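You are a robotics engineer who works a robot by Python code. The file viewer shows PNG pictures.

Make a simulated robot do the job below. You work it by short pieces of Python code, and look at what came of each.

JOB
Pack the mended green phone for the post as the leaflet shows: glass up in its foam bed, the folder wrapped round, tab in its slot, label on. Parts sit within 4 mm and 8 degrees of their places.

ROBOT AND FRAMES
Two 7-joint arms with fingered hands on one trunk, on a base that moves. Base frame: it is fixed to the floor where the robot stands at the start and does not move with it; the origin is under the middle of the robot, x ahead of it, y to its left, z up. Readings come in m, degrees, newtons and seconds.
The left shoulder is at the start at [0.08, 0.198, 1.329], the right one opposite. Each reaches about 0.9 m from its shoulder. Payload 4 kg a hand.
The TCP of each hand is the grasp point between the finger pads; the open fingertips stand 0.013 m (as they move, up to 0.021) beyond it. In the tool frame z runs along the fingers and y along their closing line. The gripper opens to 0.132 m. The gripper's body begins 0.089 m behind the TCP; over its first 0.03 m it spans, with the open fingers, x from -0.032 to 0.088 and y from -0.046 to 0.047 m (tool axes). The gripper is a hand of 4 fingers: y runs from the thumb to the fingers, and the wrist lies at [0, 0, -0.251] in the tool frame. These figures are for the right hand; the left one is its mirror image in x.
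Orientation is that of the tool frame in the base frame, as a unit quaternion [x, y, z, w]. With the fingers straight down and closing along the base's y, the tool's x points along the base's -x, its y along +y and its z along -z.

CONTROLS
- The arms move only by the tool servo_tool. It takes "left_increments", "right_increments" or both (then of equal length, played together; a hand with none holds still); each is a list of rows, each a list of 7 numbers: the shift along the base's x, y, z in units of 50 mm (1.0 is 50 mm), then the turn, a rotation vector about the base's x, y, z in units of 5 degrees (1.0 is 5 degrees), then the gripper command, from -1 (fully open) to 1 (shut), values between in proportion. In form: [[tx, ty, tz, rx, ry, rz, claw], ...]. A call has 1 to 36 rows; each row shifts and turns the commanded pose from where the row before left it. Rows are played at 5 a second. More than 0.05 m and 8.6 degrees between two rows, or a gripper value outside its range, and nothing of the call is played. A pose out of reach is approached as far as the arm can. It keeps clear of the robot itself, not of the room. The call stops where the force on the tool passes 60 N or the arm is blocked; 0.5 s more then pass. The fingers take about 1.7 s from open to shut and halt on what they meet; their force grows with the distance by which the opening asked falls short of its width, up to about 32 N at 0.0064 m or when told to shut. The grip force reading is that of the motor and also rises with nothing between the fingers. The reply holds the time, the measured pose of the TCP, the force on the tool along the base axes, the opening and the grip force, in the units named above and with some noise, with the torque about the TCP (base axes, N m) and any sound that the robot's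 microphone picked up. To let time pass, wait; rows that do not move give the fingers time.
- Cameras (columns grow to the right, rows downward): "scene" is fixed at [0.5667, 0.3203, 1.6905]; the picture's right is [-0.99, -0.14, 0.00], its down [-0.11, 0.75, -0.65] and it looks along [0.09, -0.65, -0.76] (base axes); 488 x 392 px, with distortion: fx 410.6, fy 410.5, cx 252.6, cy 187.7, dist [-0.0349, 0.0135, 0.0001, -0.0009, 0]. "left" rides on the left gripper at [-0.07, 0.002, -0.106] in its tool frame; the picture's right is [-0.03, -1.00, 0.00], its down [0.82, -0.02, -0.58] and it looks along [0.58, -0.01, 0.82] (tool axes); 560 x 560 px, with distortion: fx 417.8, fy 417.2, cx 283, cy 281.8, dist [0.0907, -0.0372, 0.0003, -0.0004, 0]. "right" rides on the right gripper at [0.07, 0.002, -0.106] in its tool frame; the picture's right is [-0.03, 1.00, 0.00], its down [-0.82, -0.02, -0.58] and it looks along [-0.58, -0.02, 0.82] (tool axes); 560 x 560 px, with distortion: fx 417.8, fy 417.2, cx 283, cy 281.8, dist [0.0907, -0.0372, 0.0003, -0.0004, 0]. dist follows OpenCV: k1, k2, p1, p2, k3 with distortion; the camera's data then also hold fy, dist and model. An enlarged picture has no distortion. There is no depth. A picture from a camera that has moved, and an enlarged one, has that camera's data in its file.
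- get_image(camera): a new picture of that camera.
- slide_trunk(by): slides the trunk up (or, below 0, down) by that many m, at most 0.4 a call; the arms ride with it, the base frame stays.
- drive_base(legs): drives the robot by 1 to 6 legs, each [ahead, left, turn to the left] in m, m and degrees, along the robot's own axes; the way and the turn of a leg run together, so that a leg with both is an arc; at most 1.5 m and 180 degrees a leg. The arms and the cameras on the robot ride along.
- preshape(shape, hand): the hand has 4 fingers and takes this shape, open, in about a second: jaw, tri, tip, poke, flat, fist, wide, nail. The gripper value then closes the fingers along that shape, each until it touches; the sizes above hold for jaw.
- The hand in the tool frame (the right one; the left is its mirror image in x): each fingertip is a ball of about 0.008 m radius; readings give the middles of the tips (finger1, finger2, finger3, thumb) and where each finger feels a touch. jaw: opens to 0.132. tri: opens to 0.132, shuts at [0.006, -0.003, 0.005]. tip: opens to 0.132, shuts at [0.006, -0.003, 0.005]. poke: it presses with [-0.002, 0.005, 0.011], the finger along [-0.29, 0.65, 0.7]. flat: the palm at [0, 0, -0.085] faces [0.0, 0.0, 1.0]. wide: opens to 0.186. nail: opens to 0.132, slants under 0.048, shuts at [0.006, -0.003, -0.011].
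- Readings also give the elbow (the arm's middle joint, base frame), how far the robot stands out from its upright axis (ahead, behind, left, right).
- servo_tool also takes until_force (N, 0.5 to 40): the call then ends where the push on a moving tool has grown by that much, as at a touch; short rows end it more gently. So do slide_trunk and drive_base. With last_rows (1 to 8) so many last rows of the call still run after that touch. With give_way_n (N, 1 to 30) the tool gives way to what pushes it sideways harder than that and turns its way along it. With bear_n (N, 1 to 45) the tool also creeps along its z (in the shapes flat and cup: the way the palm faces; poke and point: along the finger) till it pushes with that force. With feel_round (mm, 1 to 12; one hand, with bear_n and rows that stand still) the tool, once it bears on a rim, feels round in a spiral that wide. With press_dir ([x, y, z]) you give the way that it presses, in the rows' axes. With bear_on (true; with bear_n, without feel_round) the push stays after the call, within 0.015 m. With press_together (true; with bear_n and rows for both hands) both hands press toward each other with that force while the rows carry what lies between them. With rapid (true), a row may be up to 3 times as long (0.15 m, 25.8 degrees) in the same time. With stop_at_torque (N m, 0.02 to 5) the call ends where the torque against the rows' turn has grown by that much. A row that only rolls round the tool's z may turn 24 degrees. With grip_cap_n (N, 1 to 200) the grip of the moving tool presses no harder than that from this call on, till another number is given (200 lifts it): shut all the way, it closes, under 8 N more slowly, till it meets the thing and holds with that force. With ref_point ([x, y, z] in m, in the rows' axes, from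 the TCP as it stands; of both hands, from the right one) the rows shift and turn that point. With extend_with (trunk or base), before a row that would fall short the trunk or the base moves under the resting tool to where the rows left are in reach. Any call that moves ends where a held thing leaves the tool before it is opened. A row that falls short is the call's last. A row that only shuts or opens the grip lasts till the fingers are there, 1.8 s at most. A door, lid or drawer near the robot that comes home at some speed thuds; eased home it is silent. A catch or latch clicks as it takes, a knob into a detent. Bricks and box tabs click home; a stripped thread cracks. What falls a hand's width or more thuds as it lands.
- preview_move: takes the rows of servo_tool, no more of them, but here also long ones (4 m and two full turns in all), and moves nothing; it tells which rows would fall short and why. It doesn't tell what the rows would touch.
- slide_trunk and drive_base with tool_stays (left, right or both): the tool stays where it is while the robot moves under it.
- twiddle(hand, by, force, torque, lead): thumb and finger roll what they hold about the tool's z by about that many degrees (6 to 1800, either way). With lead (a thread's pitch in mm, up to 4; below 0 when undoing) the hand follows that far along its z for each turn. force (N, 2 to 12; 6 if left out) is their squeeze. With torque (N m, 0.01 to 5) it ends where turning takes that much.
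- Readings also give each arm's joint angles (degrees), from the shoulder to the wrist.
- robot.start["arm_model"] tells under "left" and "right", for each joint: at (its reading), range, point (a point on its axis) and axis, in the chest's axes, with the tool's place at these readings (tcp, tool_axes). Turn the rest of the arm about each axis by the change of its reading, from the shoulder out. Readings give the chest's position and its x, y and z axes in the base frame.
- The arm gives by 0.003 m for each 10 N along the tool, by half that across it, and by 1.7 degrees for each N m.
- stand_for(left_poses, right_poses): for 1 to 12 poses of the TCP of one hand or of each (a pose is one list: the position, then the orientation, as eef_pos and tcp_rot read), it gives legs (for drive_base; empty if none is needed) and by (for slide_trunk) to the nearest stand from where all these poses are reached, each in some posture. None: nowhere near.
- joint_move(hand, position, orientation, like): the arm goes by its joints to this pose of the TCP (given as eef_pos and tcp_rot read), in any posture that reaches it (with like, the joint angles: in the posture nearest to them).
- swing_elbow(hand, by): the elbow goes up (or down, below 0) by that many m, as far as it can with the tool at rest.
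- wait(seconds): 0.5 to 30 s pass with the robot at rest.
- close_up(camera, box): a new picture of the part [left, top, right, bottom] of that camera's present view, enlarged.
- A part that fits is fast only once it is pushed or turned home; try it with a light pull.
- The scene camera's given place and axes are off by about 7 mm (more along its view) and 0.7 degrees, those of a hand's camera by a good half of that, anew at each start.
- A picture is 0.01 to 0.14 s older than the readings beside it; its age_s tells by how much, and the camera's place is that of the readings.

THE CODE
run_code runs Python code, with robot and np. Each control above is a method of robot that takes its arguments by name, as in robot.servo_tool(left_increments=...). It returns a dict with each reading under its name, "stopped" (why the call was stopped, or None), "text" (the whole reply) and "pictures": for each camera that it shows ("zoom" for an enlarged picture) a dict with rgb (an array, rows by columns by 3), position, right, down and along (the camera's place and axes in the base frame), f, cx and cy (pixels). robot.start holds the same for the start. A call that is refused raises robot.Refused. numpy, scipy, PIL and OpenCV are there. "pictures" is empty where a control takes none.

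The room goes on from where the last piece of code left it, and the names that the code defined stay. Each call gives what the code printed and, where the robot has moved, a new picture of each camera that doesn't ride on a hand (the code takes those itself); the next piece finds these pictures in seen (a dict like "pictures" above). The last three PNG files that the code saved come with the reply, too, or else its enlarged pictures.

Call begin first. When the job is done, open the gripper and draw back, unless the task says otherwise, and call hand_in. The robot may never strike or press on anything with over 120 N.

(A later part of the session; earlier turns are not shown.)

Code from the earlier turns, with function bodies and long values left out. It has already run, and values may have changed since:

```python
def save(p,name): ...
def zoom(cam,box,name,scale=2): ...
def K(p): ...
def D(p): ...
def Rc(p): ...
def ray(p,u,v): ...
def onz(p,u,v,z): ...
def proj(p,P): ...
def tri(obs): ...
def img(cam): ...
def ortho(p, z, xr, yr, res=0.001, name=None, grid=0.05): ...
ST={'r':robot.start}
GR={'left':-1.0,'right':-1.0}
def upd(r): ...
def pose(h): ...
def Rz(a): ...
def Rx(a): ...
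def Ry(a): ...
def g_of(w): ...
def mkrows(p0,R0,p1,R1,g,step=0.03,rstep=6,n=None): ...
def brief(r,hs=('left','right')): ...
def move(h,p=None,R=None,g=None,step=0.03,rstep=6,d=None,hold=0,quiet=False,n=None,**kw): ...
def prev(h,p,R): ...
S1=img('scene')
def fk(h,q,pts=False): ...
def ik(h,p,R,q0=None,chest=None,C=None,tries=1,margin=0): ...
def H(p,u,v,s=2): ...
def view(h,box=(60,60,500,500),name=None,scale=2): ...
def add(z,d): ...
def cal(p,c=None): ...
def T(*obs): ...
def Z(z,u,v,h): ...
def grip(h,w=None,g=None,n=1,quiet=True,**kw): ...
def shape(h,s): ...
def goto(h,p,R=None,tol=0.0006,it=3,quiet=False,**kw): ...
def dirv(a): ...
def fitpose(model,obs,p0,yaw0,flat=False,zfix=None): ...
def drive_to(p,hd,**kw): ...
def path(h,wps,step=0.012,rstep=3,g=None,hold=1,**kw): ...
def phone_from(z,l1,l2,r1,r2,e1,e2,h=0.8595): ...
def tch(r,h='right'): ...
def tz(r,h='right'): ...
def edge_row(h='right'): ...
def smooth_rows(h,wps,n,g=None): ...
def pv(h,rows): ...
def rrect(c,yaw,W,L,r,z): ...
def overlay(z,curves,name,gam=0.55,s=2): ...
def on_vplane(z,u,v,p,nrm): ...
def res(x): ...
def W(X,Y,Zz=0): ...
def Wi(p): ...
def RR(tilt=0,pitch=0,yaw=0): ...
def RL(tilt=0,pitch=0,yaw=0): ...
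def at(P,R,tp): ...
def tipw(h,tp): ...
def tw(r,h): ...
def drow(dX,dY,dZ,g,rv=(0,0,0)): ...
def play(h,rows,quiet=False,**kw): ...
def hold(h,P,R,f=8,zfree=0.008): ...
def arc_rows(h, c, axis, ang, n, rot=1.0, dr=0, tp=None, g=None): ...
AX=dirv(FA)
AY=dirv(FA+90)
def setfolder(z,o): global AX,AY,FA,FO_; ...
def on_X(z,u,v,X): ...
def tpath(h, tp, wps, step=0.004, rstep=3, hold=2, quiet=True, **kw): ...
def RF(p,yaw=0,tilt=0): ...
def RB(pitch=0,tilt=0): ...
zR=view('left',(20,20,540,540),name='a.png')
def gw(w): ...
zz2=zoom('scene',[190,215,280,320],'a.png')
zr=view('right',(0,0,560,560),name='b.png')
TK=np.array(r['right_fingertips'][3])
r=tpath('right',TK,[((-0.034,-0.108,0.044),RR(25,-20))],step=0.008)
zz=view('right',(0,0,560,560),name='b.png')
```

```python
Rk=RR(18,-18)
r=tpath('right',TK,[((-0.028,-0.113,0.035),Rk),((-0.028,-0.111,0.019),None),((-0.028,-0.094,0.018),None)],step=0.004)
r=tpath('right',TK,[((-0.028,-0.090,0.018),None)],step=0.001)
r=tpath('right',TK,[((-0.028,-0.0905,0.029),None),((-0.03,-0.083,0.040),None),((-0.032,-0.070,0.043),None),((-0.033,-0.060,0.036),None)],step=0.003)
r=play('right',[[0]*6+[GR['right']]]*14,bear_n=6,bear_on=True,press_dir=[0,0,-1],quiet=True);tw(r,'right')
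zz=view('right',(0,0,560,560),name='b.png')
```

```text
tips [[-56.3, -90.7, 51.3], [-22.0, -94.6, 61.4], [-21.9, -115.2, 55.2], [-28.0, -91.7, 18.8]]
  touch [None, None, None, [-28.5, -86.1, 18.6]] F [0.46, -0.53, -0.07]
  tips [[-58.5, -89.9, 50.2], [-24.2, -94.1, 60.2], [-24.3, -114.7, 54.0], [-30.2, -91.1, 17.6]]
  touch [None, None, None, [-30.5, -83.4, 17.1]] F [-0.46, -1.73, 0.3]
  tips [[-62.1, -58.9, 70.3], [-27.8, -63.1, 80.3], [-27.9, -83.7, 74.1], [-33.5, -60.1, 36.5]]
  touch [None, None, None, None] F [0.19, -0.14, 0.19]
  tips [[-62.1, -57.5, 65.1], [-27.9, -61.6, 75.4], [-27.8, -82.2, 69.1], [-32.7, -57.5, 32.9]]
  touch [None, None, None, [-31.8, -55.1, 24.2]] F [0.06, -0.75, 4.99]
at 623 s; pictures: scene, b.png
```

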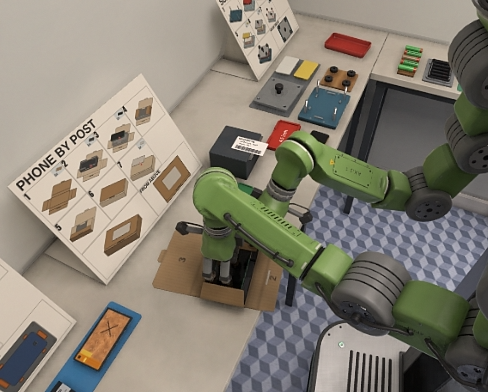

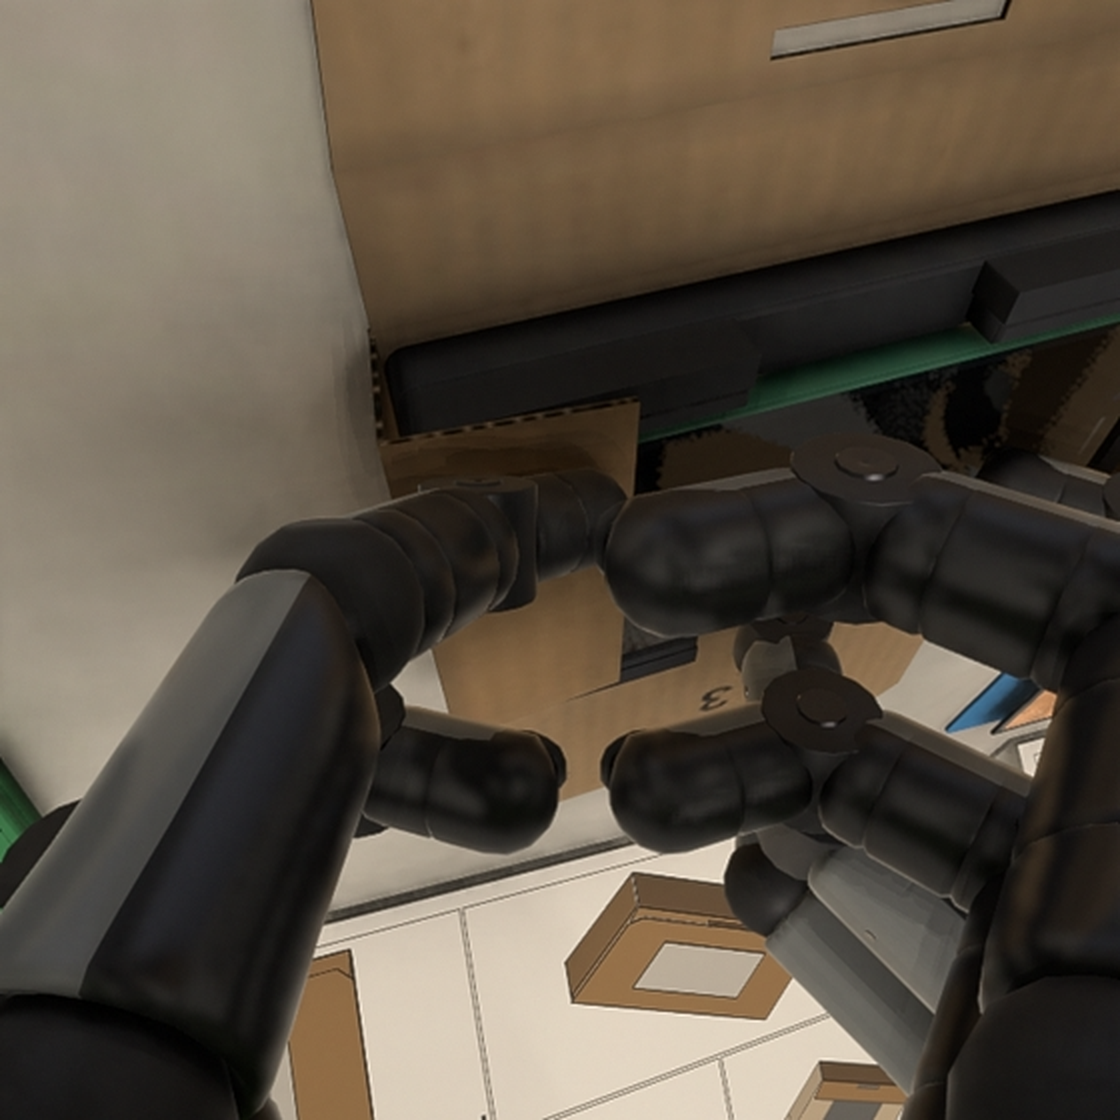

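```python
r=move('left',W(0.02,0.03,0.085),RB(),step=0.008,quiet=True)
grip('left',0.104,n=3)
TL=np.array([0,0.060,0.005])
r=tpath('left',TL,[((0.019,0.116,0.075),RB(0,-14)),((0.019,0.114,0.019),None)],step=0.006)
r=tpath('left',TL,[((0.019,0.095,0.018),None)],step=0.003)
r=tpath('left',TL,[((0.019,0.0895,0.018),None)],step=0.0012)
r=tpath('left',TL,[((0.019,0.0905,0.029),None),((0.019,0.084,0.040),RB(0,-10)),((0.019,0.070,0.043),RB(0,-5)),((0.019,0.060,0.037),RB(0,0))],step=0.003)
r=play('left',[[0]*6+[GR['left']]]*14,bear_n=9,bear_on=True,quiet=True);tw(r,'left')
r=tpath('right',TK,[((-0.04,-0.064,0.05),None),((-0.09,-0.10,0.07),None)],step=0.006)
zz=view('left',(0,0,560,560),name='a.png')
```

```text
tips [[36.4, 113.0, 19.0], [0.2, 113.6, 19.0], [0.7, -2.8, 47.9], [37.1, -2.3, 48.3]]
  touch [None, None, None, None] F [0.15, -0.28, -0.35]
  tips [[37.4, 93.2, 15.9], [1.7, 93.9, 16.2], [2.2, -22.6, 45.1], [38.6, -22.1, 45.5]]
  touch [None, None, None, None] F [0.05, 0.12, 0.28]
  tips [[36.6, 90.0, 16.7], [1.4, 90.7, 18.6], [1.4, -25.8, 45.9], [38.0, -26.3, 46.6]]
  touch [None, None, None, None] F [0.14, 0.57, -0.37]
  tips [[37.4, 58.9, 37.5], [1.6, 58.3, 37.0], [1.4, -61.3, 35.2], [38.0, -62.1, 36.0]]
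  touch [None, None, None, None] F [0.28, 0.3, 0.0]
  tips [[38.7, 59.0, 32.6], [2.9, 58.3, 32.0], [2.4, -61.5, 31.1], [39.3, -62.0, 31.6]]
  touch [None, [-0.5, 63.2, 24.0], [0.5, -65.3, 22.8], None] F [-1.09, 0.73, 7.61]
  tips [[-119.6, -99.5, 99.5], [-85.3, -103.6, 109.8], [-85.3, -124.1, 103.5], [-90.9, -100.5, 67.0]]
  touch [None, None, None, None] F [-0.33, -0.43, 0.03]
at 645 s; pictures: scene, a.png
```

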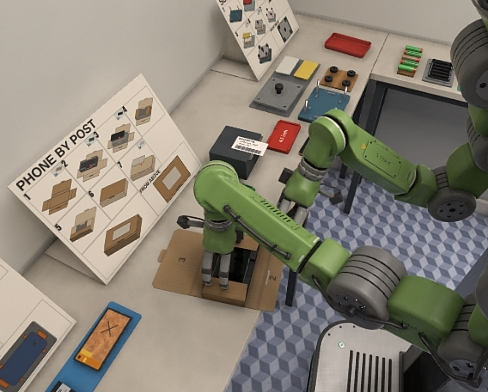

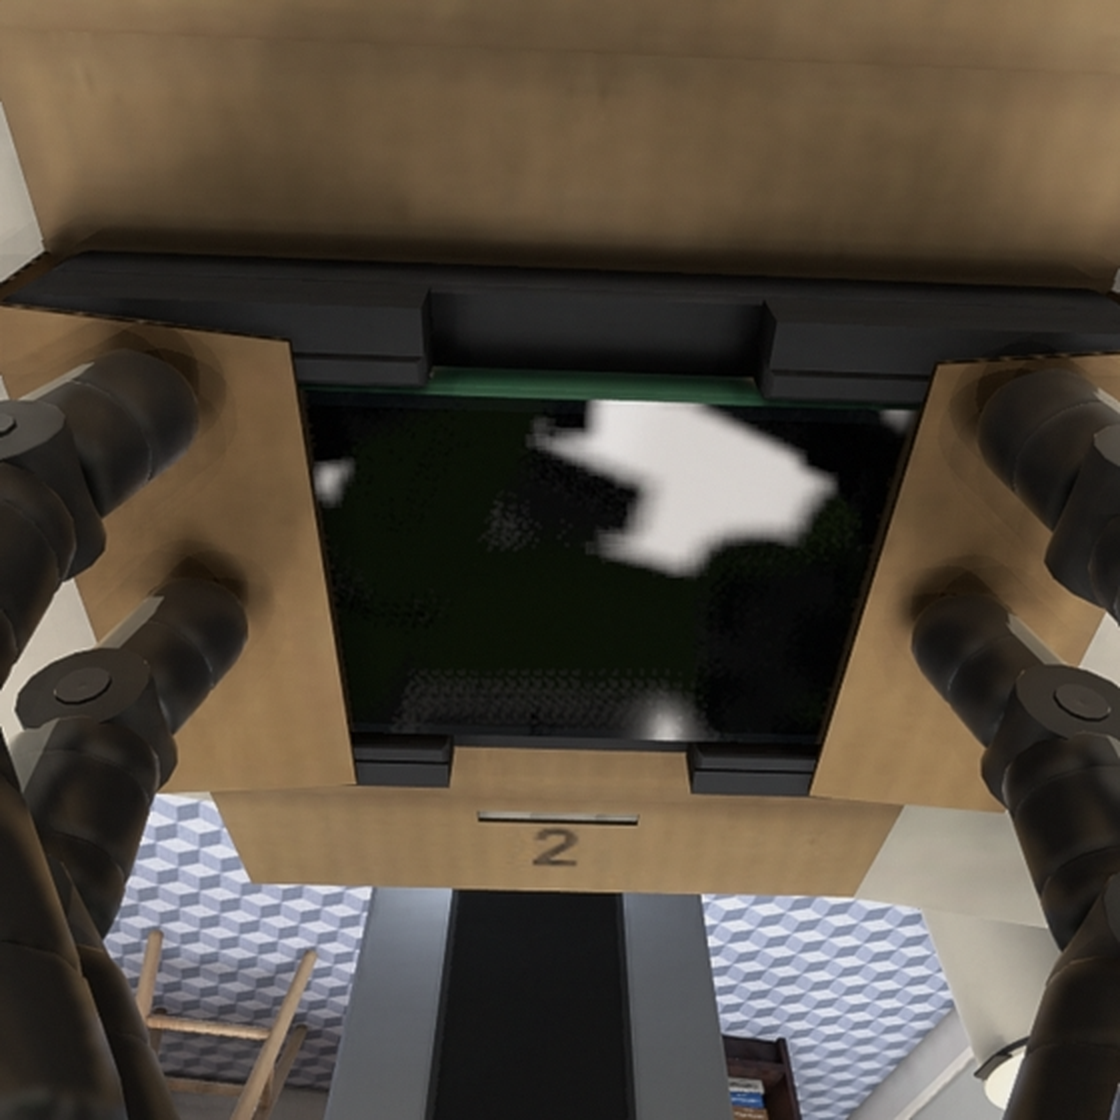

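```python
setfolder(zz,{'base_bl':(47,252),'F_tip_l':(250,882),'F_tip_r':(855,894),'slot_l_in':(477,812),'slot_r_in':(638,816)})
print('foam',Wi(Z(zz,450,786,0.8733)),Wi(Z(zz,693,793,0.8733)),'flaps',Wi(Z(zz,290,341,0.876)),Wi(Z(zz,935,364,0.876)))
print('edge',Wi(Z(zz,372,845,0.85)),Wi(Z(zz,925,910,0.85)))
Rk=RR(0,-45)
p0,R0=pose('right')
pv('right',mkrows(p0,R0,at(W(-0.126,0.015,0.03),Rk,TK),Rk,-1,0.03,6))
r=tpath('right',TK,[((-0.135,-0.03,0.04),Rk),((-0.126,0.015,0.02),None),((-0.124,0.015,-0.011),None)],step=0.012,rstep=5);print(r['right_joint angles'])
zz=view('right',(0,0,560,560),name='a.png');zz=view('left',(100,300,460,560),name='b.png')
```

```text
pose [ 0.6827 -0.1457  0.8515] [-4.6555  0.     -0.    ] rms px 0.61
foam [-0.0458  0.0223  0.0218] [-0.046  -0.0257  0.0218] flaps [0.0451 0.0398 0.0245] [ 0.0453 -0.0468  0.0245]
edge [-0.0963  0.0464 -0.0015] [-0.1185 -0.1005 -0.0015]
PREVIEW every row is in reach
right fingertips at the last pose, as now bent (base frame): [[0.519, -0.106, 0.896], [0.544, -0.108, 0.921], [0.542, -0.129, 0.921], [0.557, -0.12, 0.882]]
  tips [[-164.4, 26.0, 1.8], [-138.9, 25.5, 27.1], [-139.0, 4.0, 27.7], [-124.9, 15.0, -12.4]]
  touch [None, None, None, None] F [-0.05, -0.15, -0.33]
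[-66.3, -23.3, 7.3, 115.7, 110.1, 96.1, 126.2]
at 650 s; pictures: scene, a.png, b.png
```

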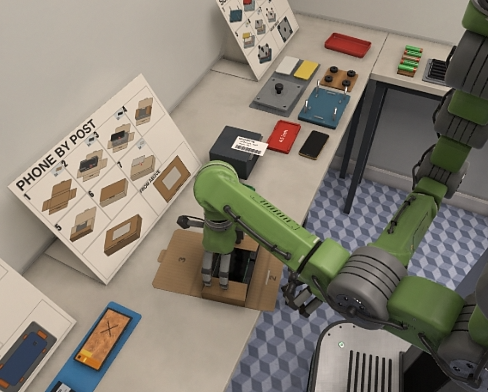

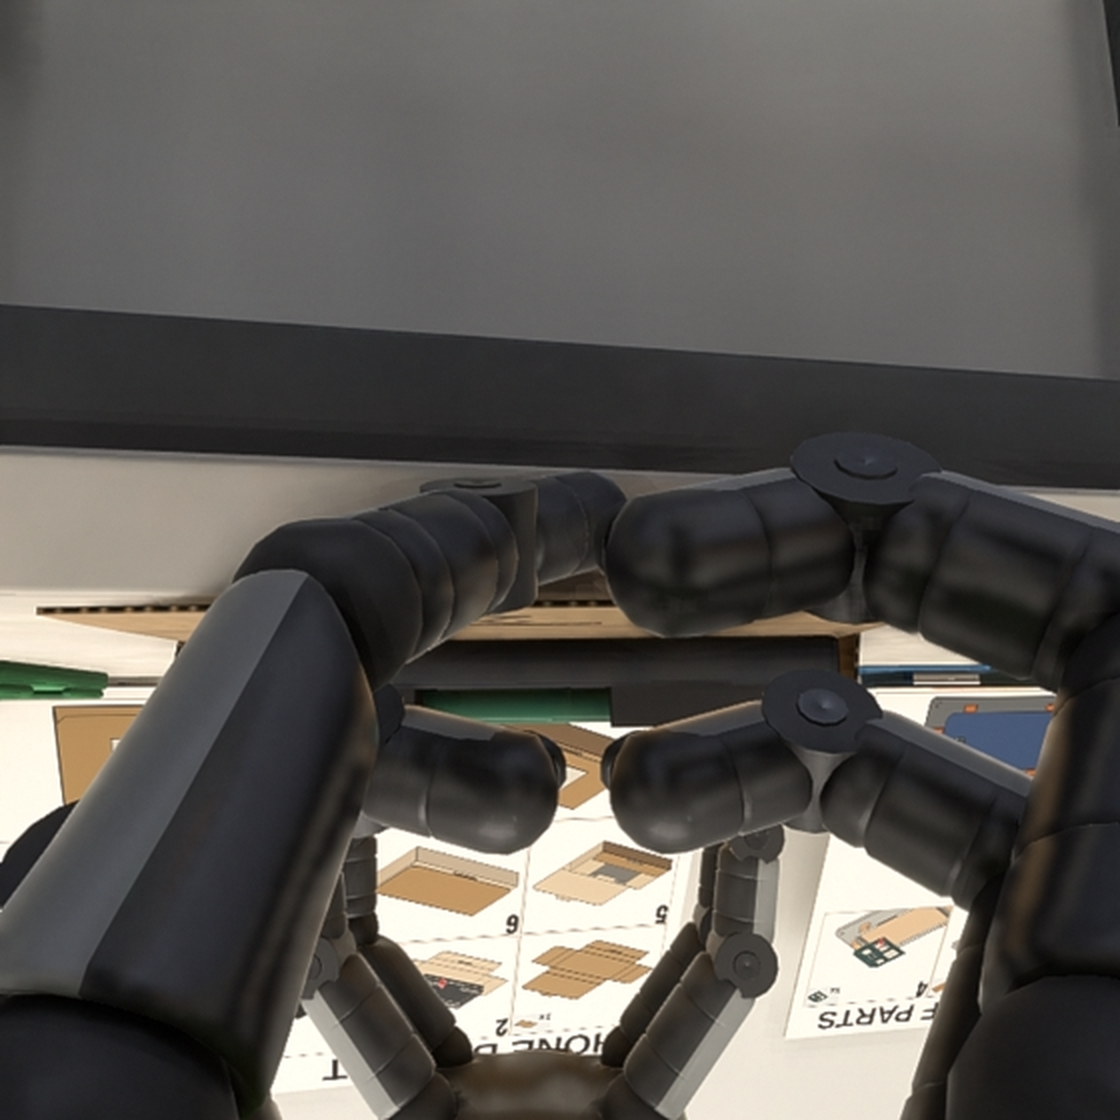

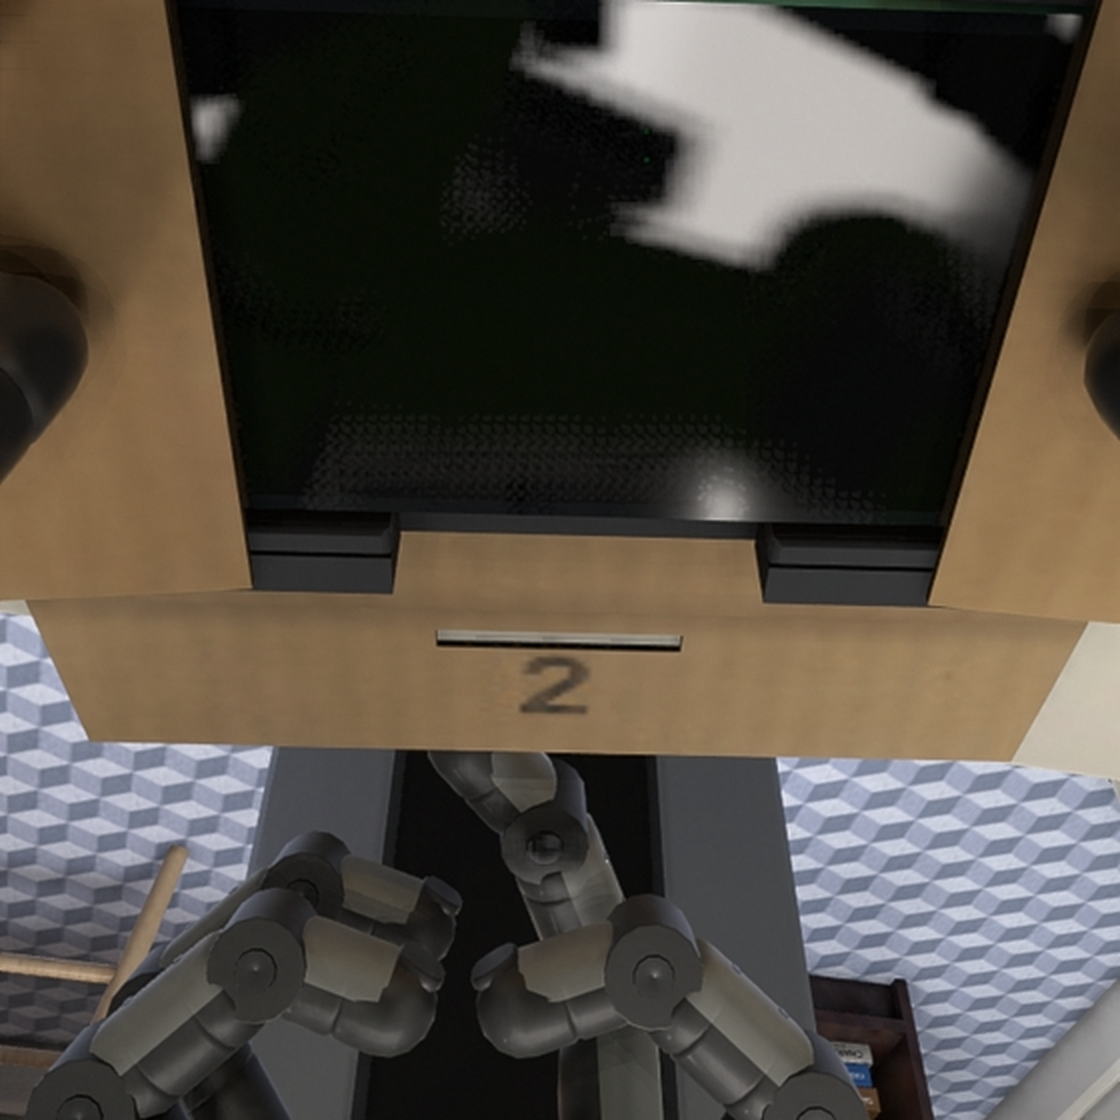

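```python
r=tpath('right',TK,[((-0.110,0.018,-0.011),None),((-0.109,0.018,0.0),None),((-0.106,0.016,0.012),None)],step=0.003)
if r.get('right_touch') or True:
    save(img('left'),'a.png')
    r=tpath('right',TK,[((-0.080,0.010,0.014),None),((-0.061,0.004,0.020),None)],step=0.003)
    r=tpath('right',TK,[((-0.0555,0.004,0.020),None)],step=0.001,hold=3)
    zz=view('left',(0,0,560,560),name='b.png')
```

```text
tips [[-146.6, 30.0, 27.8], [-121.0, 29.4, 53.1], [-121.2, 7.9, 53.6], [-107.2, 18.8, 13.5]]
  touch [None, None, None, [-106.4, 16.6, 21.0]] F [-0.65, 0.39, -0.73]
  tips [[-103.0, 17.2, 38.5], [-77.4, 16.6, 63.9], [-77.6, -4.9, 64.4], [-63.5, 6.1, 24.3]]
  touch [None, [-72.1, 38.3, 51.3], None, [-54.0, 5.8, 24.7]] F [-6.44, 2.88, 4.32]
  tips [[-93.5, 12.5, 29.8], [-67.9, 12.0, 55.1], [-68.0, -9.5, 55.6], [-54.7, 4.2, 15.4]]
  touch [None, None, [-70.0, -31.5, 46.1], [-45.7, 5.5, 16.3]] F [-2.21, -0.15, -0.93]
at 661 s; pictures: scene, a.png, b.png
```

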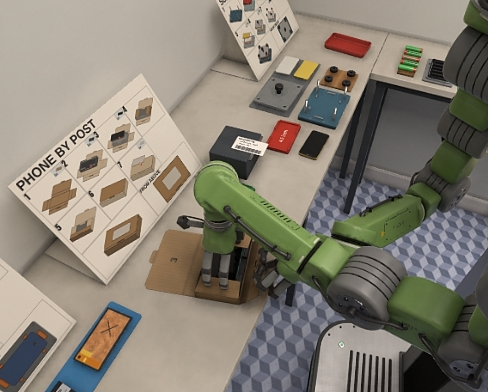

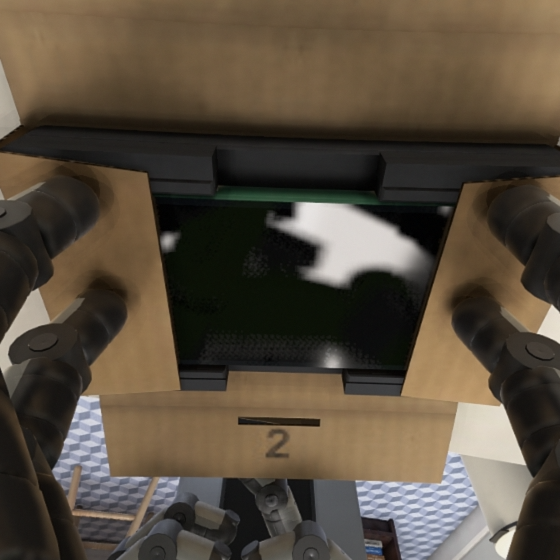

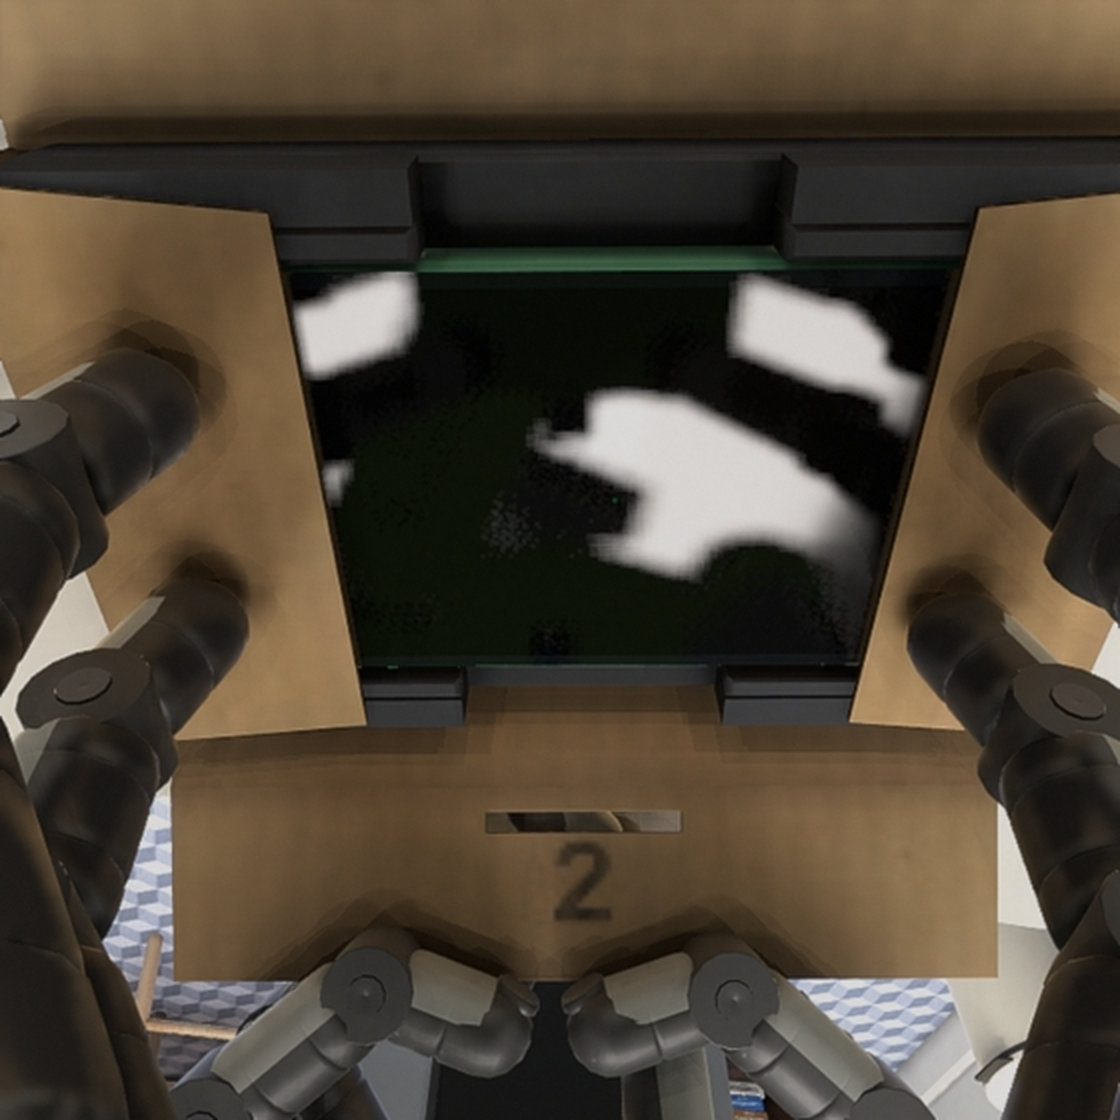

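```python
r=tpath('right',TK,[((-0.085,0.004,0.016),None),((-0.125,0.004,0.014),None)],step=0.003)
zz=view('left',(0,0,560,560),name='a.png')
zs3=zoom('scene',[140,215,300,330],'b.png');zs3['hand']='scene'
```

```text
tips [[-164.2, 16.3, 30.2], [-138.6, 15.8, 55.5], [-138.7, -5.7, 56.0], [-124.2, 5.6, 16.5]]
  touch [None, None, None, None] F [0.22, -0.24, 0.29]
at 667 s; pictures: scene, a.png, b.png
```

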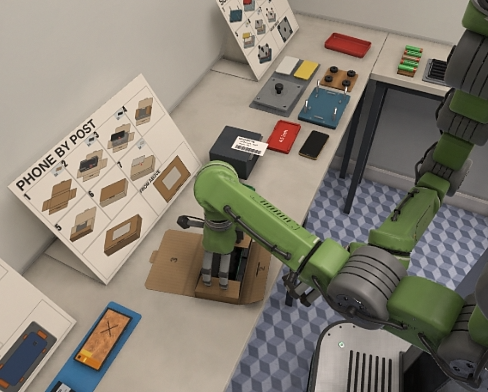

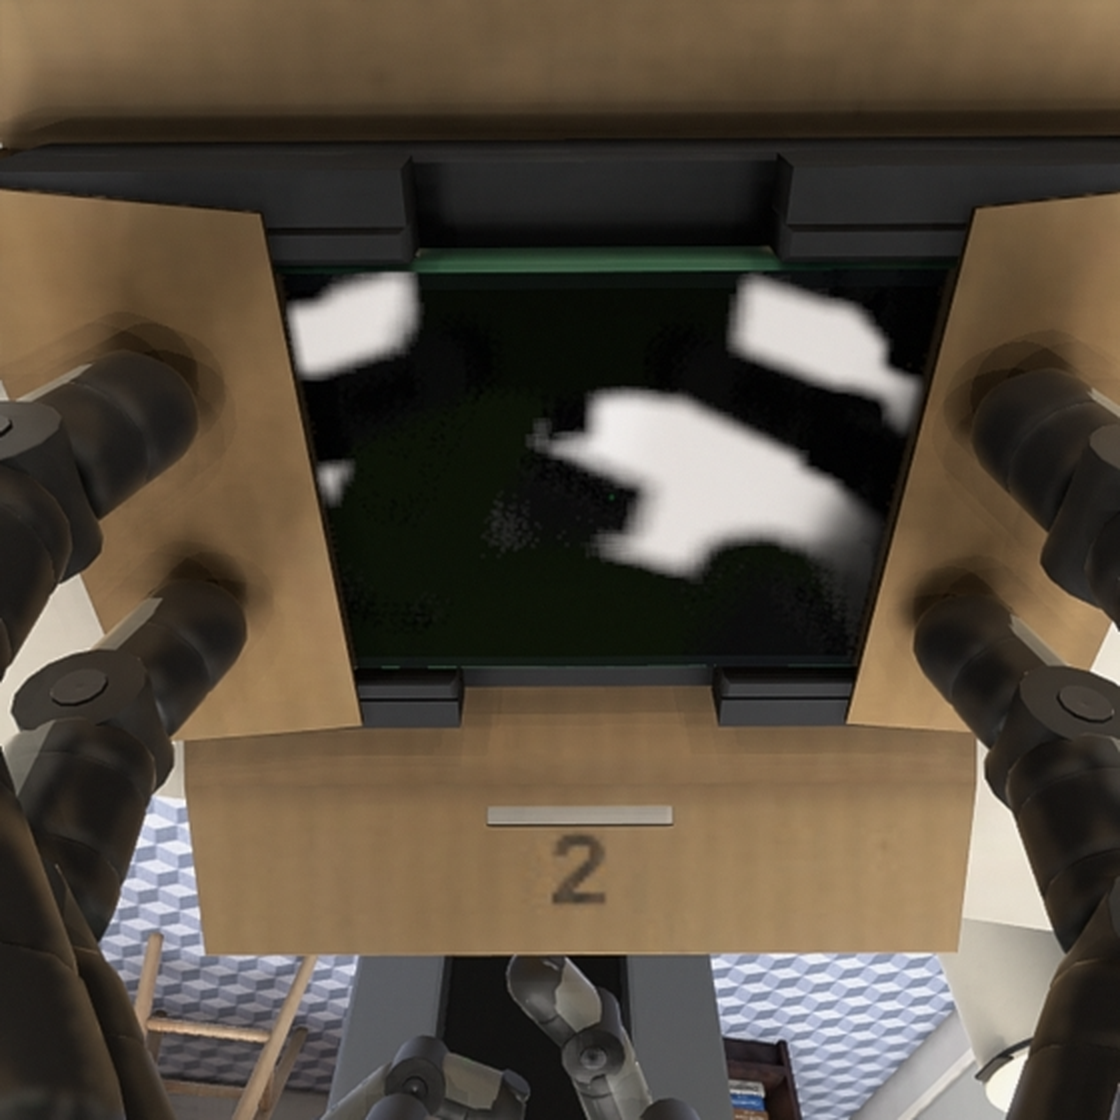

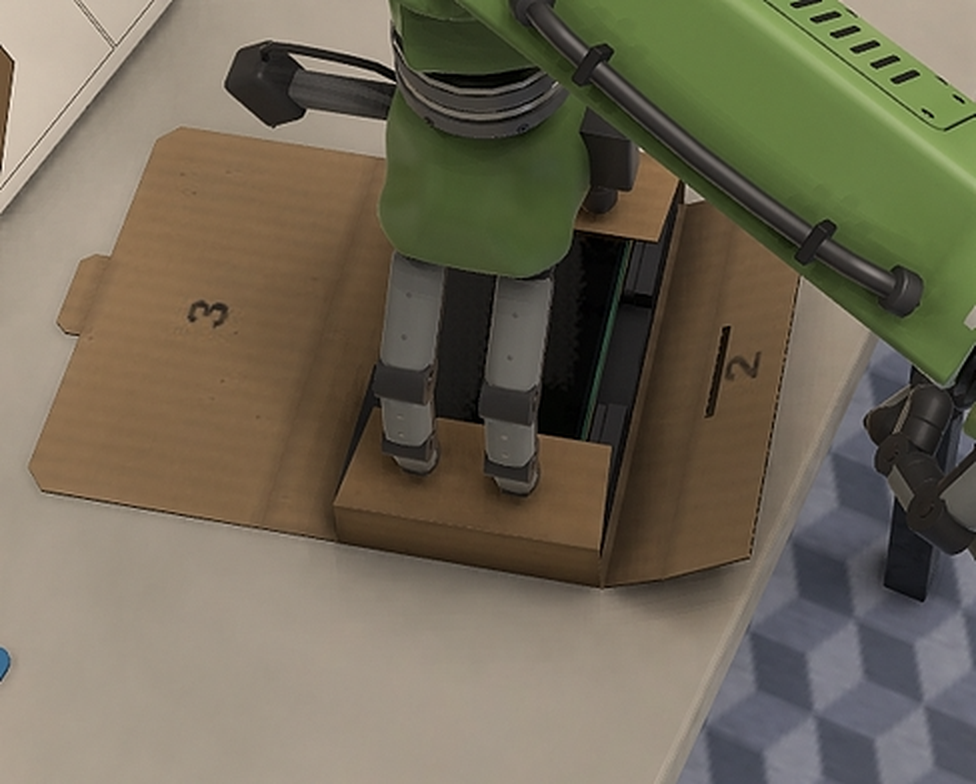

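```python
setfolder(zs3,{'lid_r1':(184,127),'lid_r2':(156,140),'lid_l1':(41,490),'lid_l2':(27,468),'tab_r0':(111,257),'tab_l0':(77,335),'base_fl':(604,587),'base_bl':(336,541)})
print('flap tips',[Wi(Z(zz,*q,0.876)).round(4) for q in ((261,213),(360,724),(974,209),(846,723))])
print('foam',[Wi(Z(zz,*q,0.8733)).round(4) for q in ((460,726),(721,724),(403,197),(791,194))])
def on_Y(z,u,v,Y): return Wi(on_vplane(z,u,v,W(0,Y,0),AY))
print('front tip',on_Y(zz,205,954,0.0787),on_Y(zz,958,951,-0.0787),on_Y(zs3,750,558,0.0787),'crease',on_Y(zs3,668,580,0.083))
tw(ST['r'],'left')
```

```text
pose [ 0.701  -0.1481  0.8515] [-2.8515  0.     -0.    ] rms px 0.63
flap tips [array([0.0448, 0.0402, 0.0245]), array([-0.0422,  0.0393,  0.0245]), array([ 0.0461, -0.0461,  0.0245]), array([-0.0411, -0.0478,  0.0245])]
foam [array([-0.0453,  0.0218,  0.0218]), array([-0.0443, -0.0261,  0.0218]), array([0.0462, 0.0232, 0.0218]), array([ 0.047 , -0.0244,  0.0218])]
front tip [-0.1039  0.0787  0.0319] [-0.0956 -0.0787  0.0351] [-0.1016  0.0787  0.0331] crease [-0.0733  0.083   0.0144]
  tips [[21.7, 59.4, 31.1], [-13.7, 60.1, 31.1], [-16.9, -61.5, 30.7], [19.6, -61.4, 30.9]]
  touch [None, [-15.5, 64.4, 22.6], [-19.2, -65.0, 23.4], None] F [0.77, -0.58, 8.87]
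at 667 s; pictures: none, as the robot has not moved
```

```python
FO_=W(0.002,-0.001,0)
g=GR['left']
r=play('left',[[0]*6+[g]]*6+[drow(0.0015,0.0001,0,g,(0,0,0.15))]*11+[[0]*6+[g]]*2,bear_n=2.5,quiet=True);tw(r,'left')
r=play('left',[[0]*6+[g]]*10,bear_n=12,bear_on=True,quiet=True);tw(r,'left')
zz=view('left',(0,0,560,560),name='a.png')
def fl(th,rad=0.047,off=0.0095):
    t=np.radians(th);return (-0.0484-rad*np.cos(t)-off*np.sin(t),0.004,rad*np.sin(t)-off*np.cos(t))
Rk=RR(0,-48)
r=tpath('right',TK,[((-0.12,0.004,0.0125),Rk),((-0.096,0.004,0.0125),None)]+[(fl(t),None) for t in (35,45,55,65,75,85,92)],step=0.003)
zz=view('left',(0,0,560,560),name='b.png')
```

```text
tips [[34.3, 62.3, 32.1], [-1.1, 61.9, 32.1], [-0.6, -59.7, 31.9], [35.8, -58.6, 32.1]]
  touch [[32.0, 66.5, 24.4], None, [-4.2, -63.5, 24.0], None] F [-0.72, -0.23, 1.87]
  tips [[32.1, 62.3, 32.5], [-2.9, 62.7, 32.0], [-2.6, -59.8, 31.9], [33.9, -58.6, 32.0]]
  touch [[31.6, 66.4, 24.5], [-6.4, 66.6, 25.1], [-4.7, -63.5, 23.5], None] F [-1.02, -0.1, 11.13]
  tips [[-95.9, 15.1, 59.6], [-71.7, 14.4, 86.2], [-72.0, -7.1, 86.7], [-58.2, 5.9, 48.6]]
  touch [None, None, None, [-48.1, 8.0, 48.9]] F [-1.01, -0.27, -0.69]
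at 684 s; pictures: scene, a.png, b.png
```

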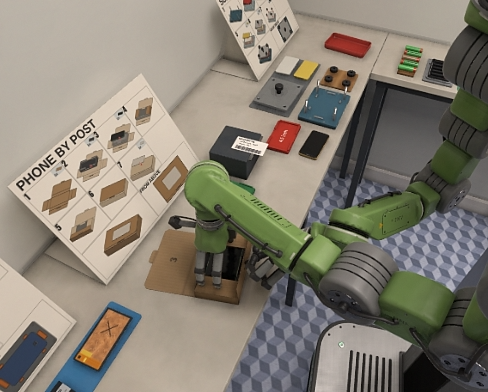

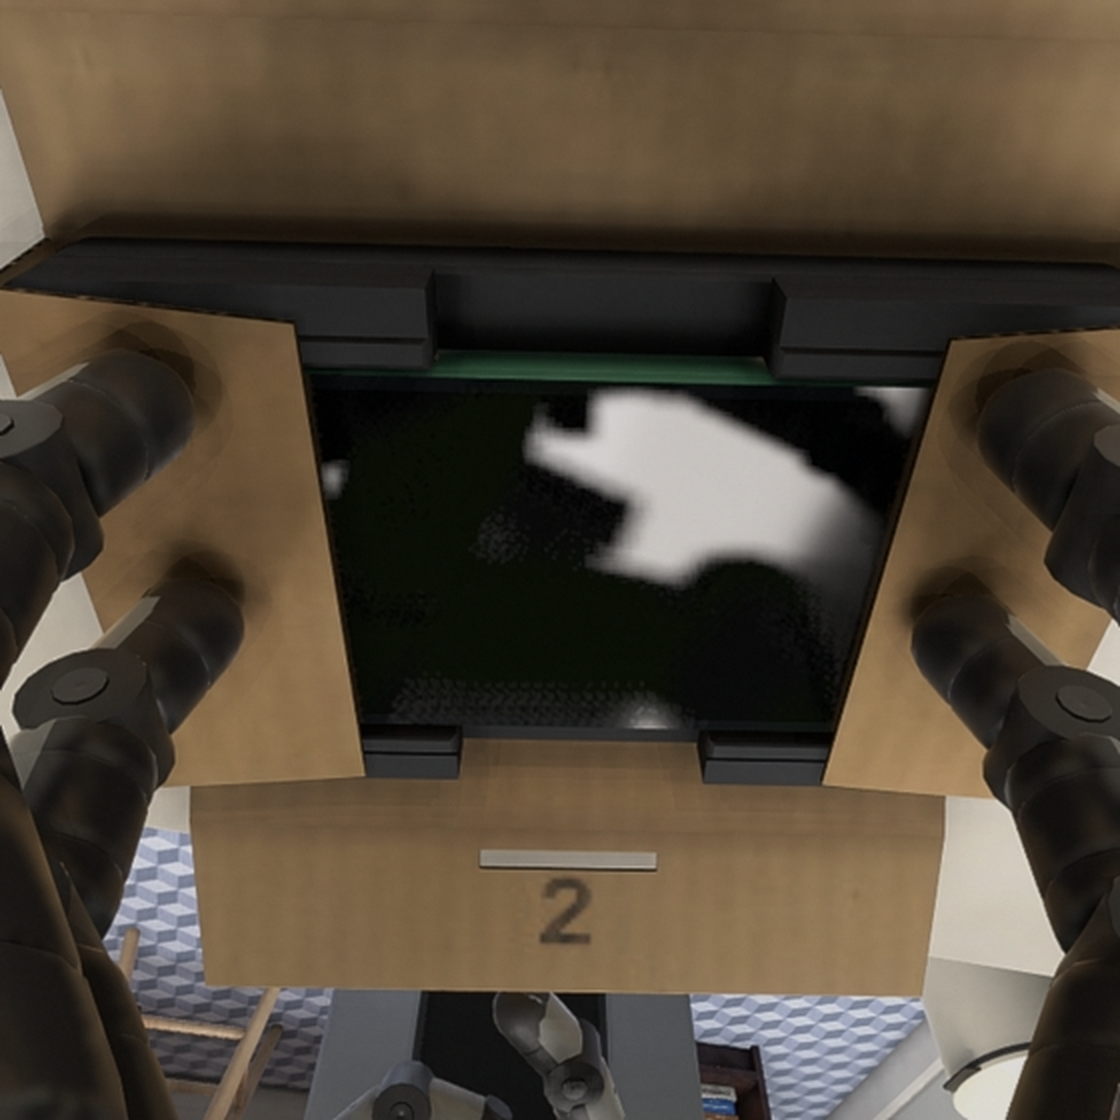

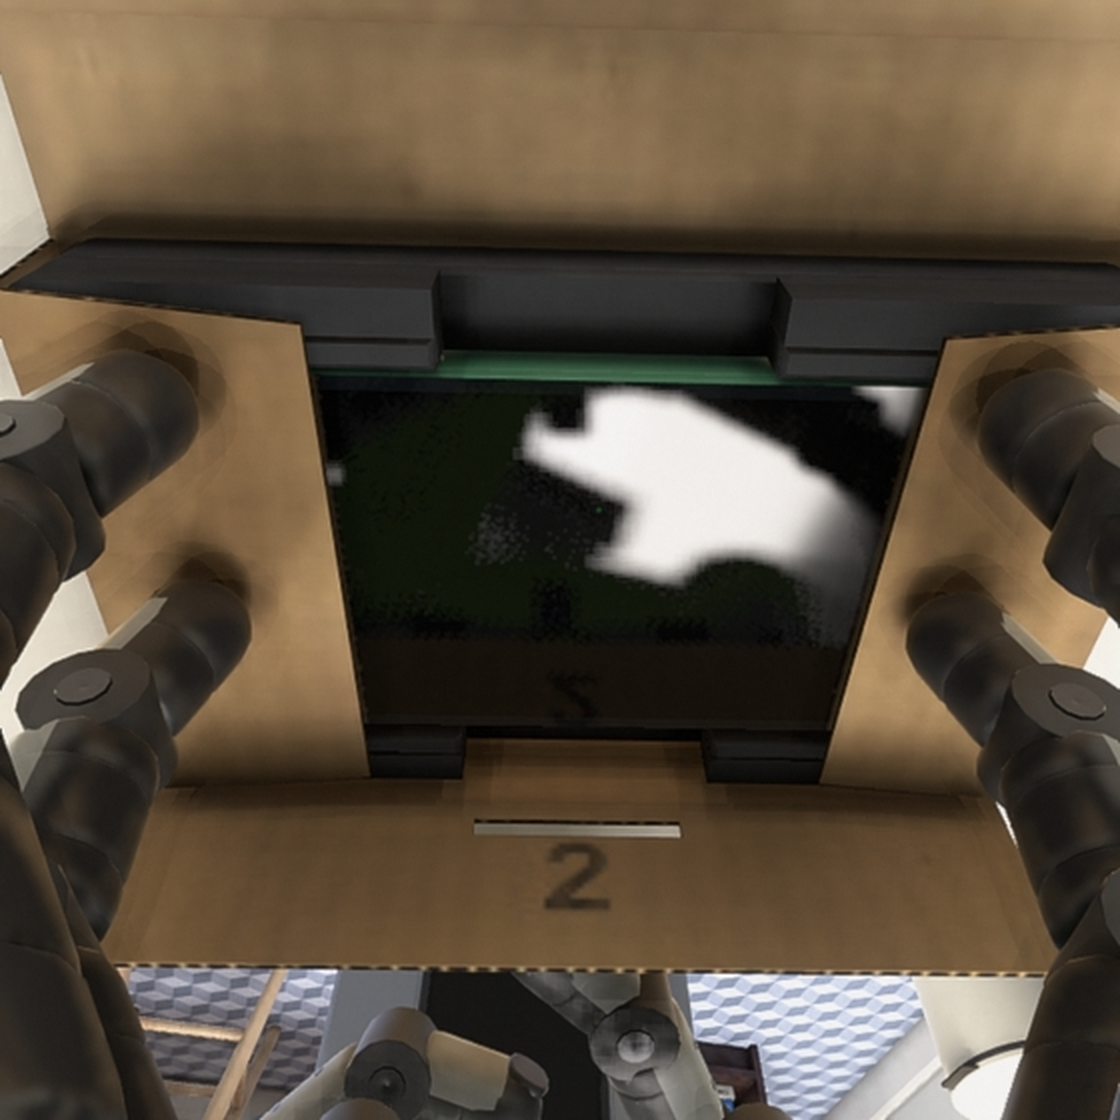

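```python
r=tpath('right',TK,[((-0.062,0.004,0.035),None),((-0.061,0.004,0.020),None)],step=0.003)
for X in (-0.058,-0.056,-0.0545):
    r=tpath('right',TK,[((X,0.004,0.020),None)],step=0.001,hold=3)
    if np.array(r['right_mean force'])@AX<-3.5: break
r=tpath('right',TK,[((-0.058,0.003,0.032),None),((-0.055,0.002,0.044),None),((-0.044,0.001,0.048),None),((-0.034,0.0,0.045),None),((-0.029,0.0,0.039),None)],step=0.003)
zz=view('left',(0,0,560,560),name='a.png')
r=play('right',[[0]*6+[GR['right']]]*16,bear_n=6,bear_on=True,press_dir=[0,0,-1],quiet=True);tw(r,'right')
zz=view('left',(0,0,560,560),name='b.png')
```

```text
tips [[-102.2, 15.9, 32.7], [-78.0, 15.1, 59.3], [-78.3, -6.4, 59.8], [-62.2, 4.9, 21.3]]
  touch [None, None, None, [-52.7, 5.8, 21.2]] F [-1.83, 0.62, 1.04]
  tips [[-101.2, 17.3, 32.3], [-77.0, 16.6, 58.8], [-77.2, -4.9, 59.3], [-61.0, 5.3, 20.1]]
  touch [None, None, None, [-51.9, 5.8, 21.1]] F [-4.74, 0.66, 0.5]
  tips [[-68.1, 9.3, 48.3], [-43.6, 8.6, 74.6], [-43.9, -12.9, 75.0], [-27.8, -10.4, 33.9]]
  touch [None, None, None, [-18.6, -9.5, 35.8]] F [-4.75, 0.74, -8.55]
  tips [[-67.7, 9.6, 39.8], [-43.5, 8.9, 66.4], [-43.9, -12.6, 66.9], [-28.7, -6.9, 27.8]]
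  touch [None, None, None, [-18.2, -6.3, 28.6]] F [-6.65, -2.31, 4.39]
at 698 s; pictures: scene, a.png, b.png
```

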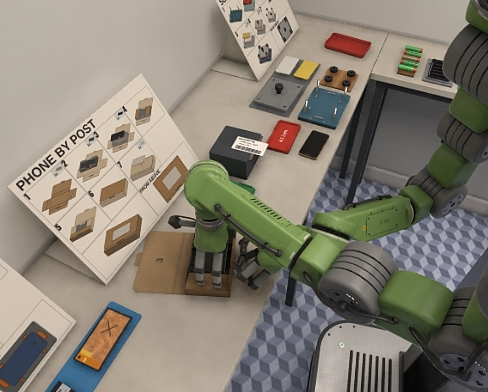

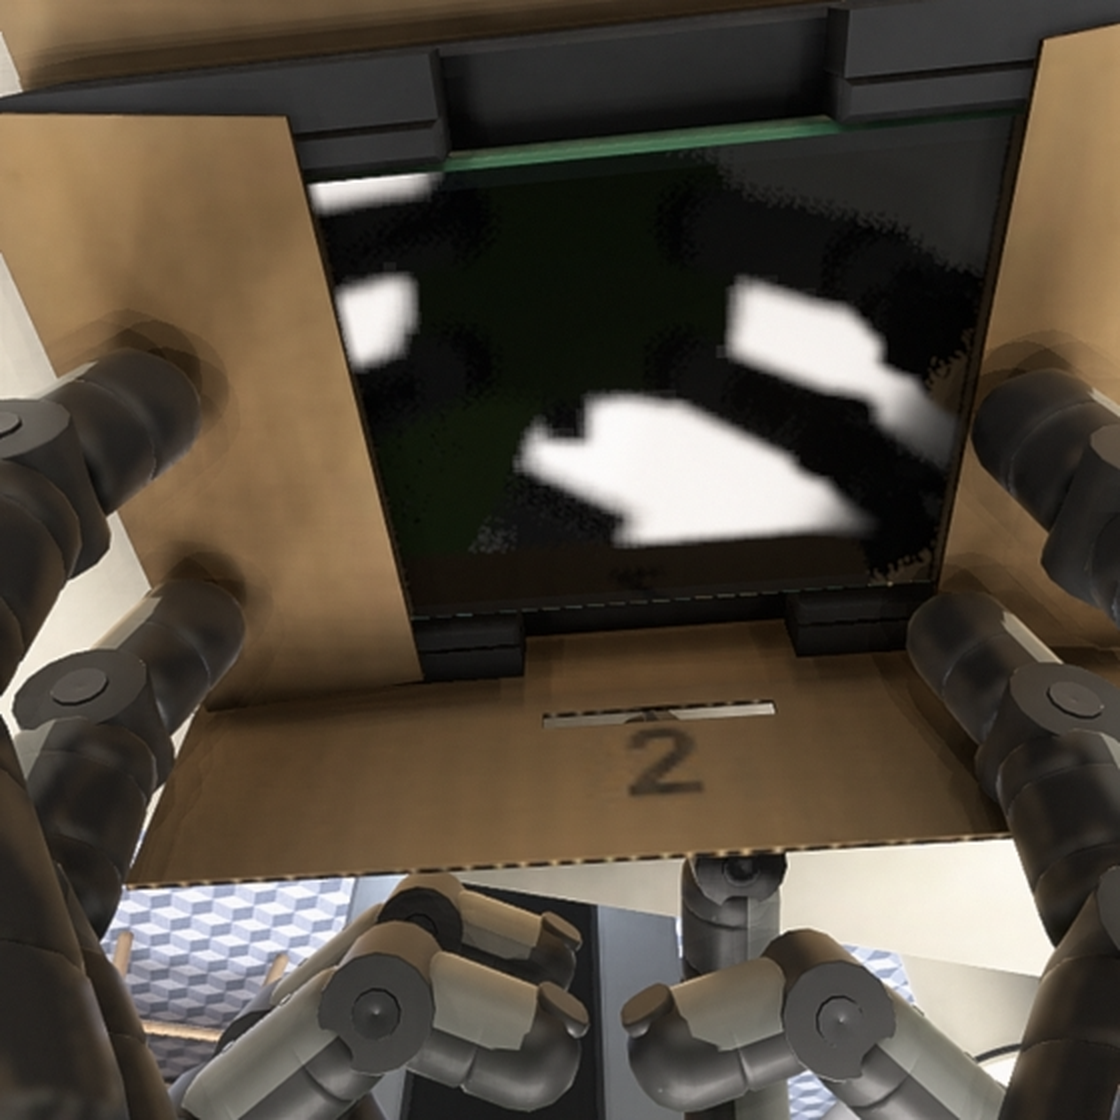

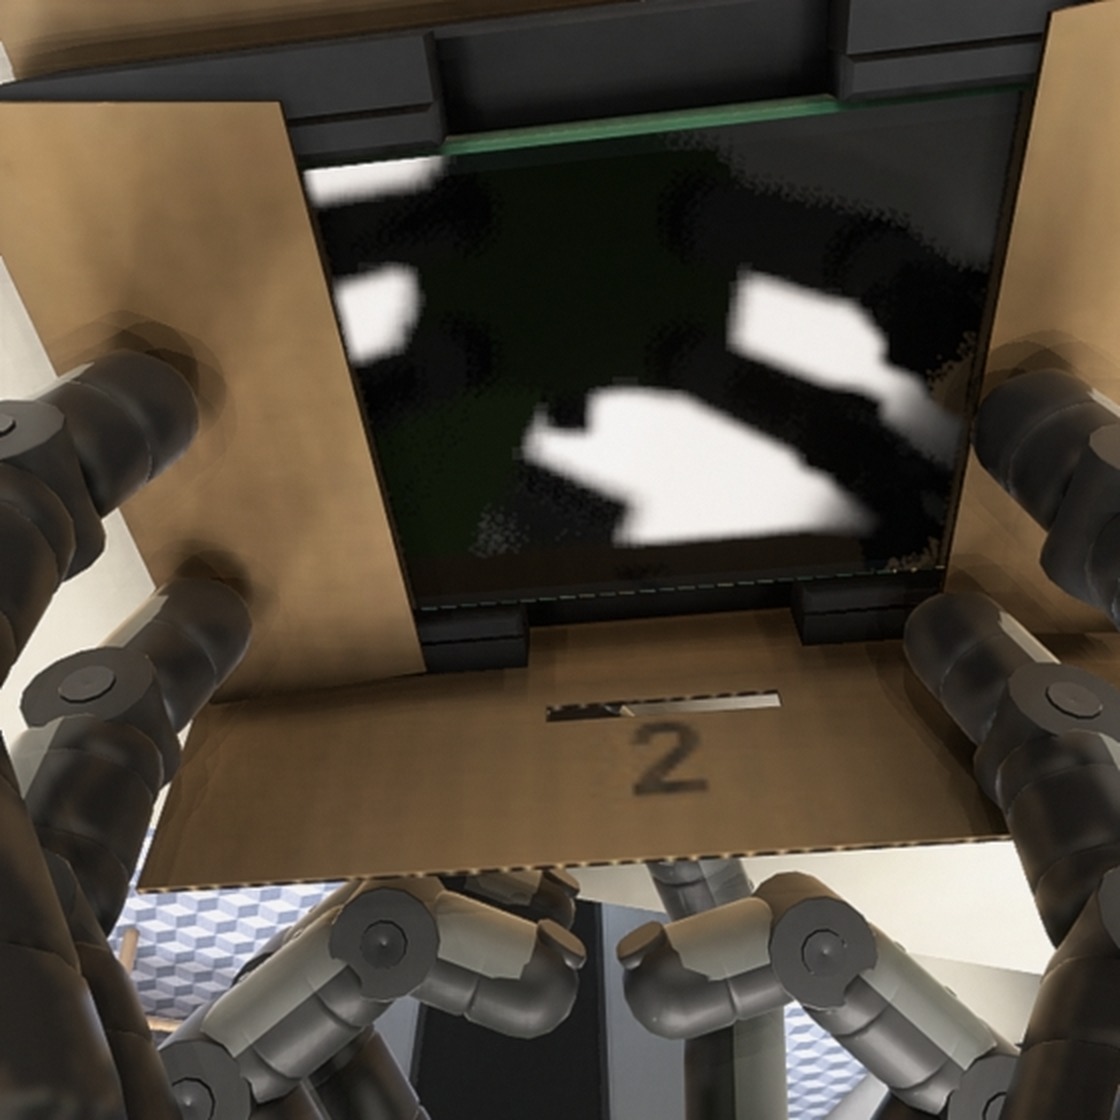

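```python
r=tpath('right',TK,[((-0.04,-0.003,0.025),None),((-0.075,0.0,0.025),None)],step=0.003)
zs3=zoom('scene',[120,205,280,320],'a.png');zs3['hand']='scene'
zz=view('left',(0,0,560,560),name='b.png')
S3=img('scene')
d=np.abs(np.asarray(S3['rgb']).astype(float)-np.asarray(S1['rgb']).astype(float))
print('leaflet diff',d[100:260,30:130].mean())
```

```text
tips [[-114.3, 11.3, 34.5], [-90.0, 10.5, 61.1], [-90.4, -11.0, 61.6], [-75.1, -0.3, 22.8]]
  touch [None, None, None, None] F [0.07, -0.13, 0.03]
leaflet diff 1.710125
at 703 s; pictures: scene, a.png, b.png
```

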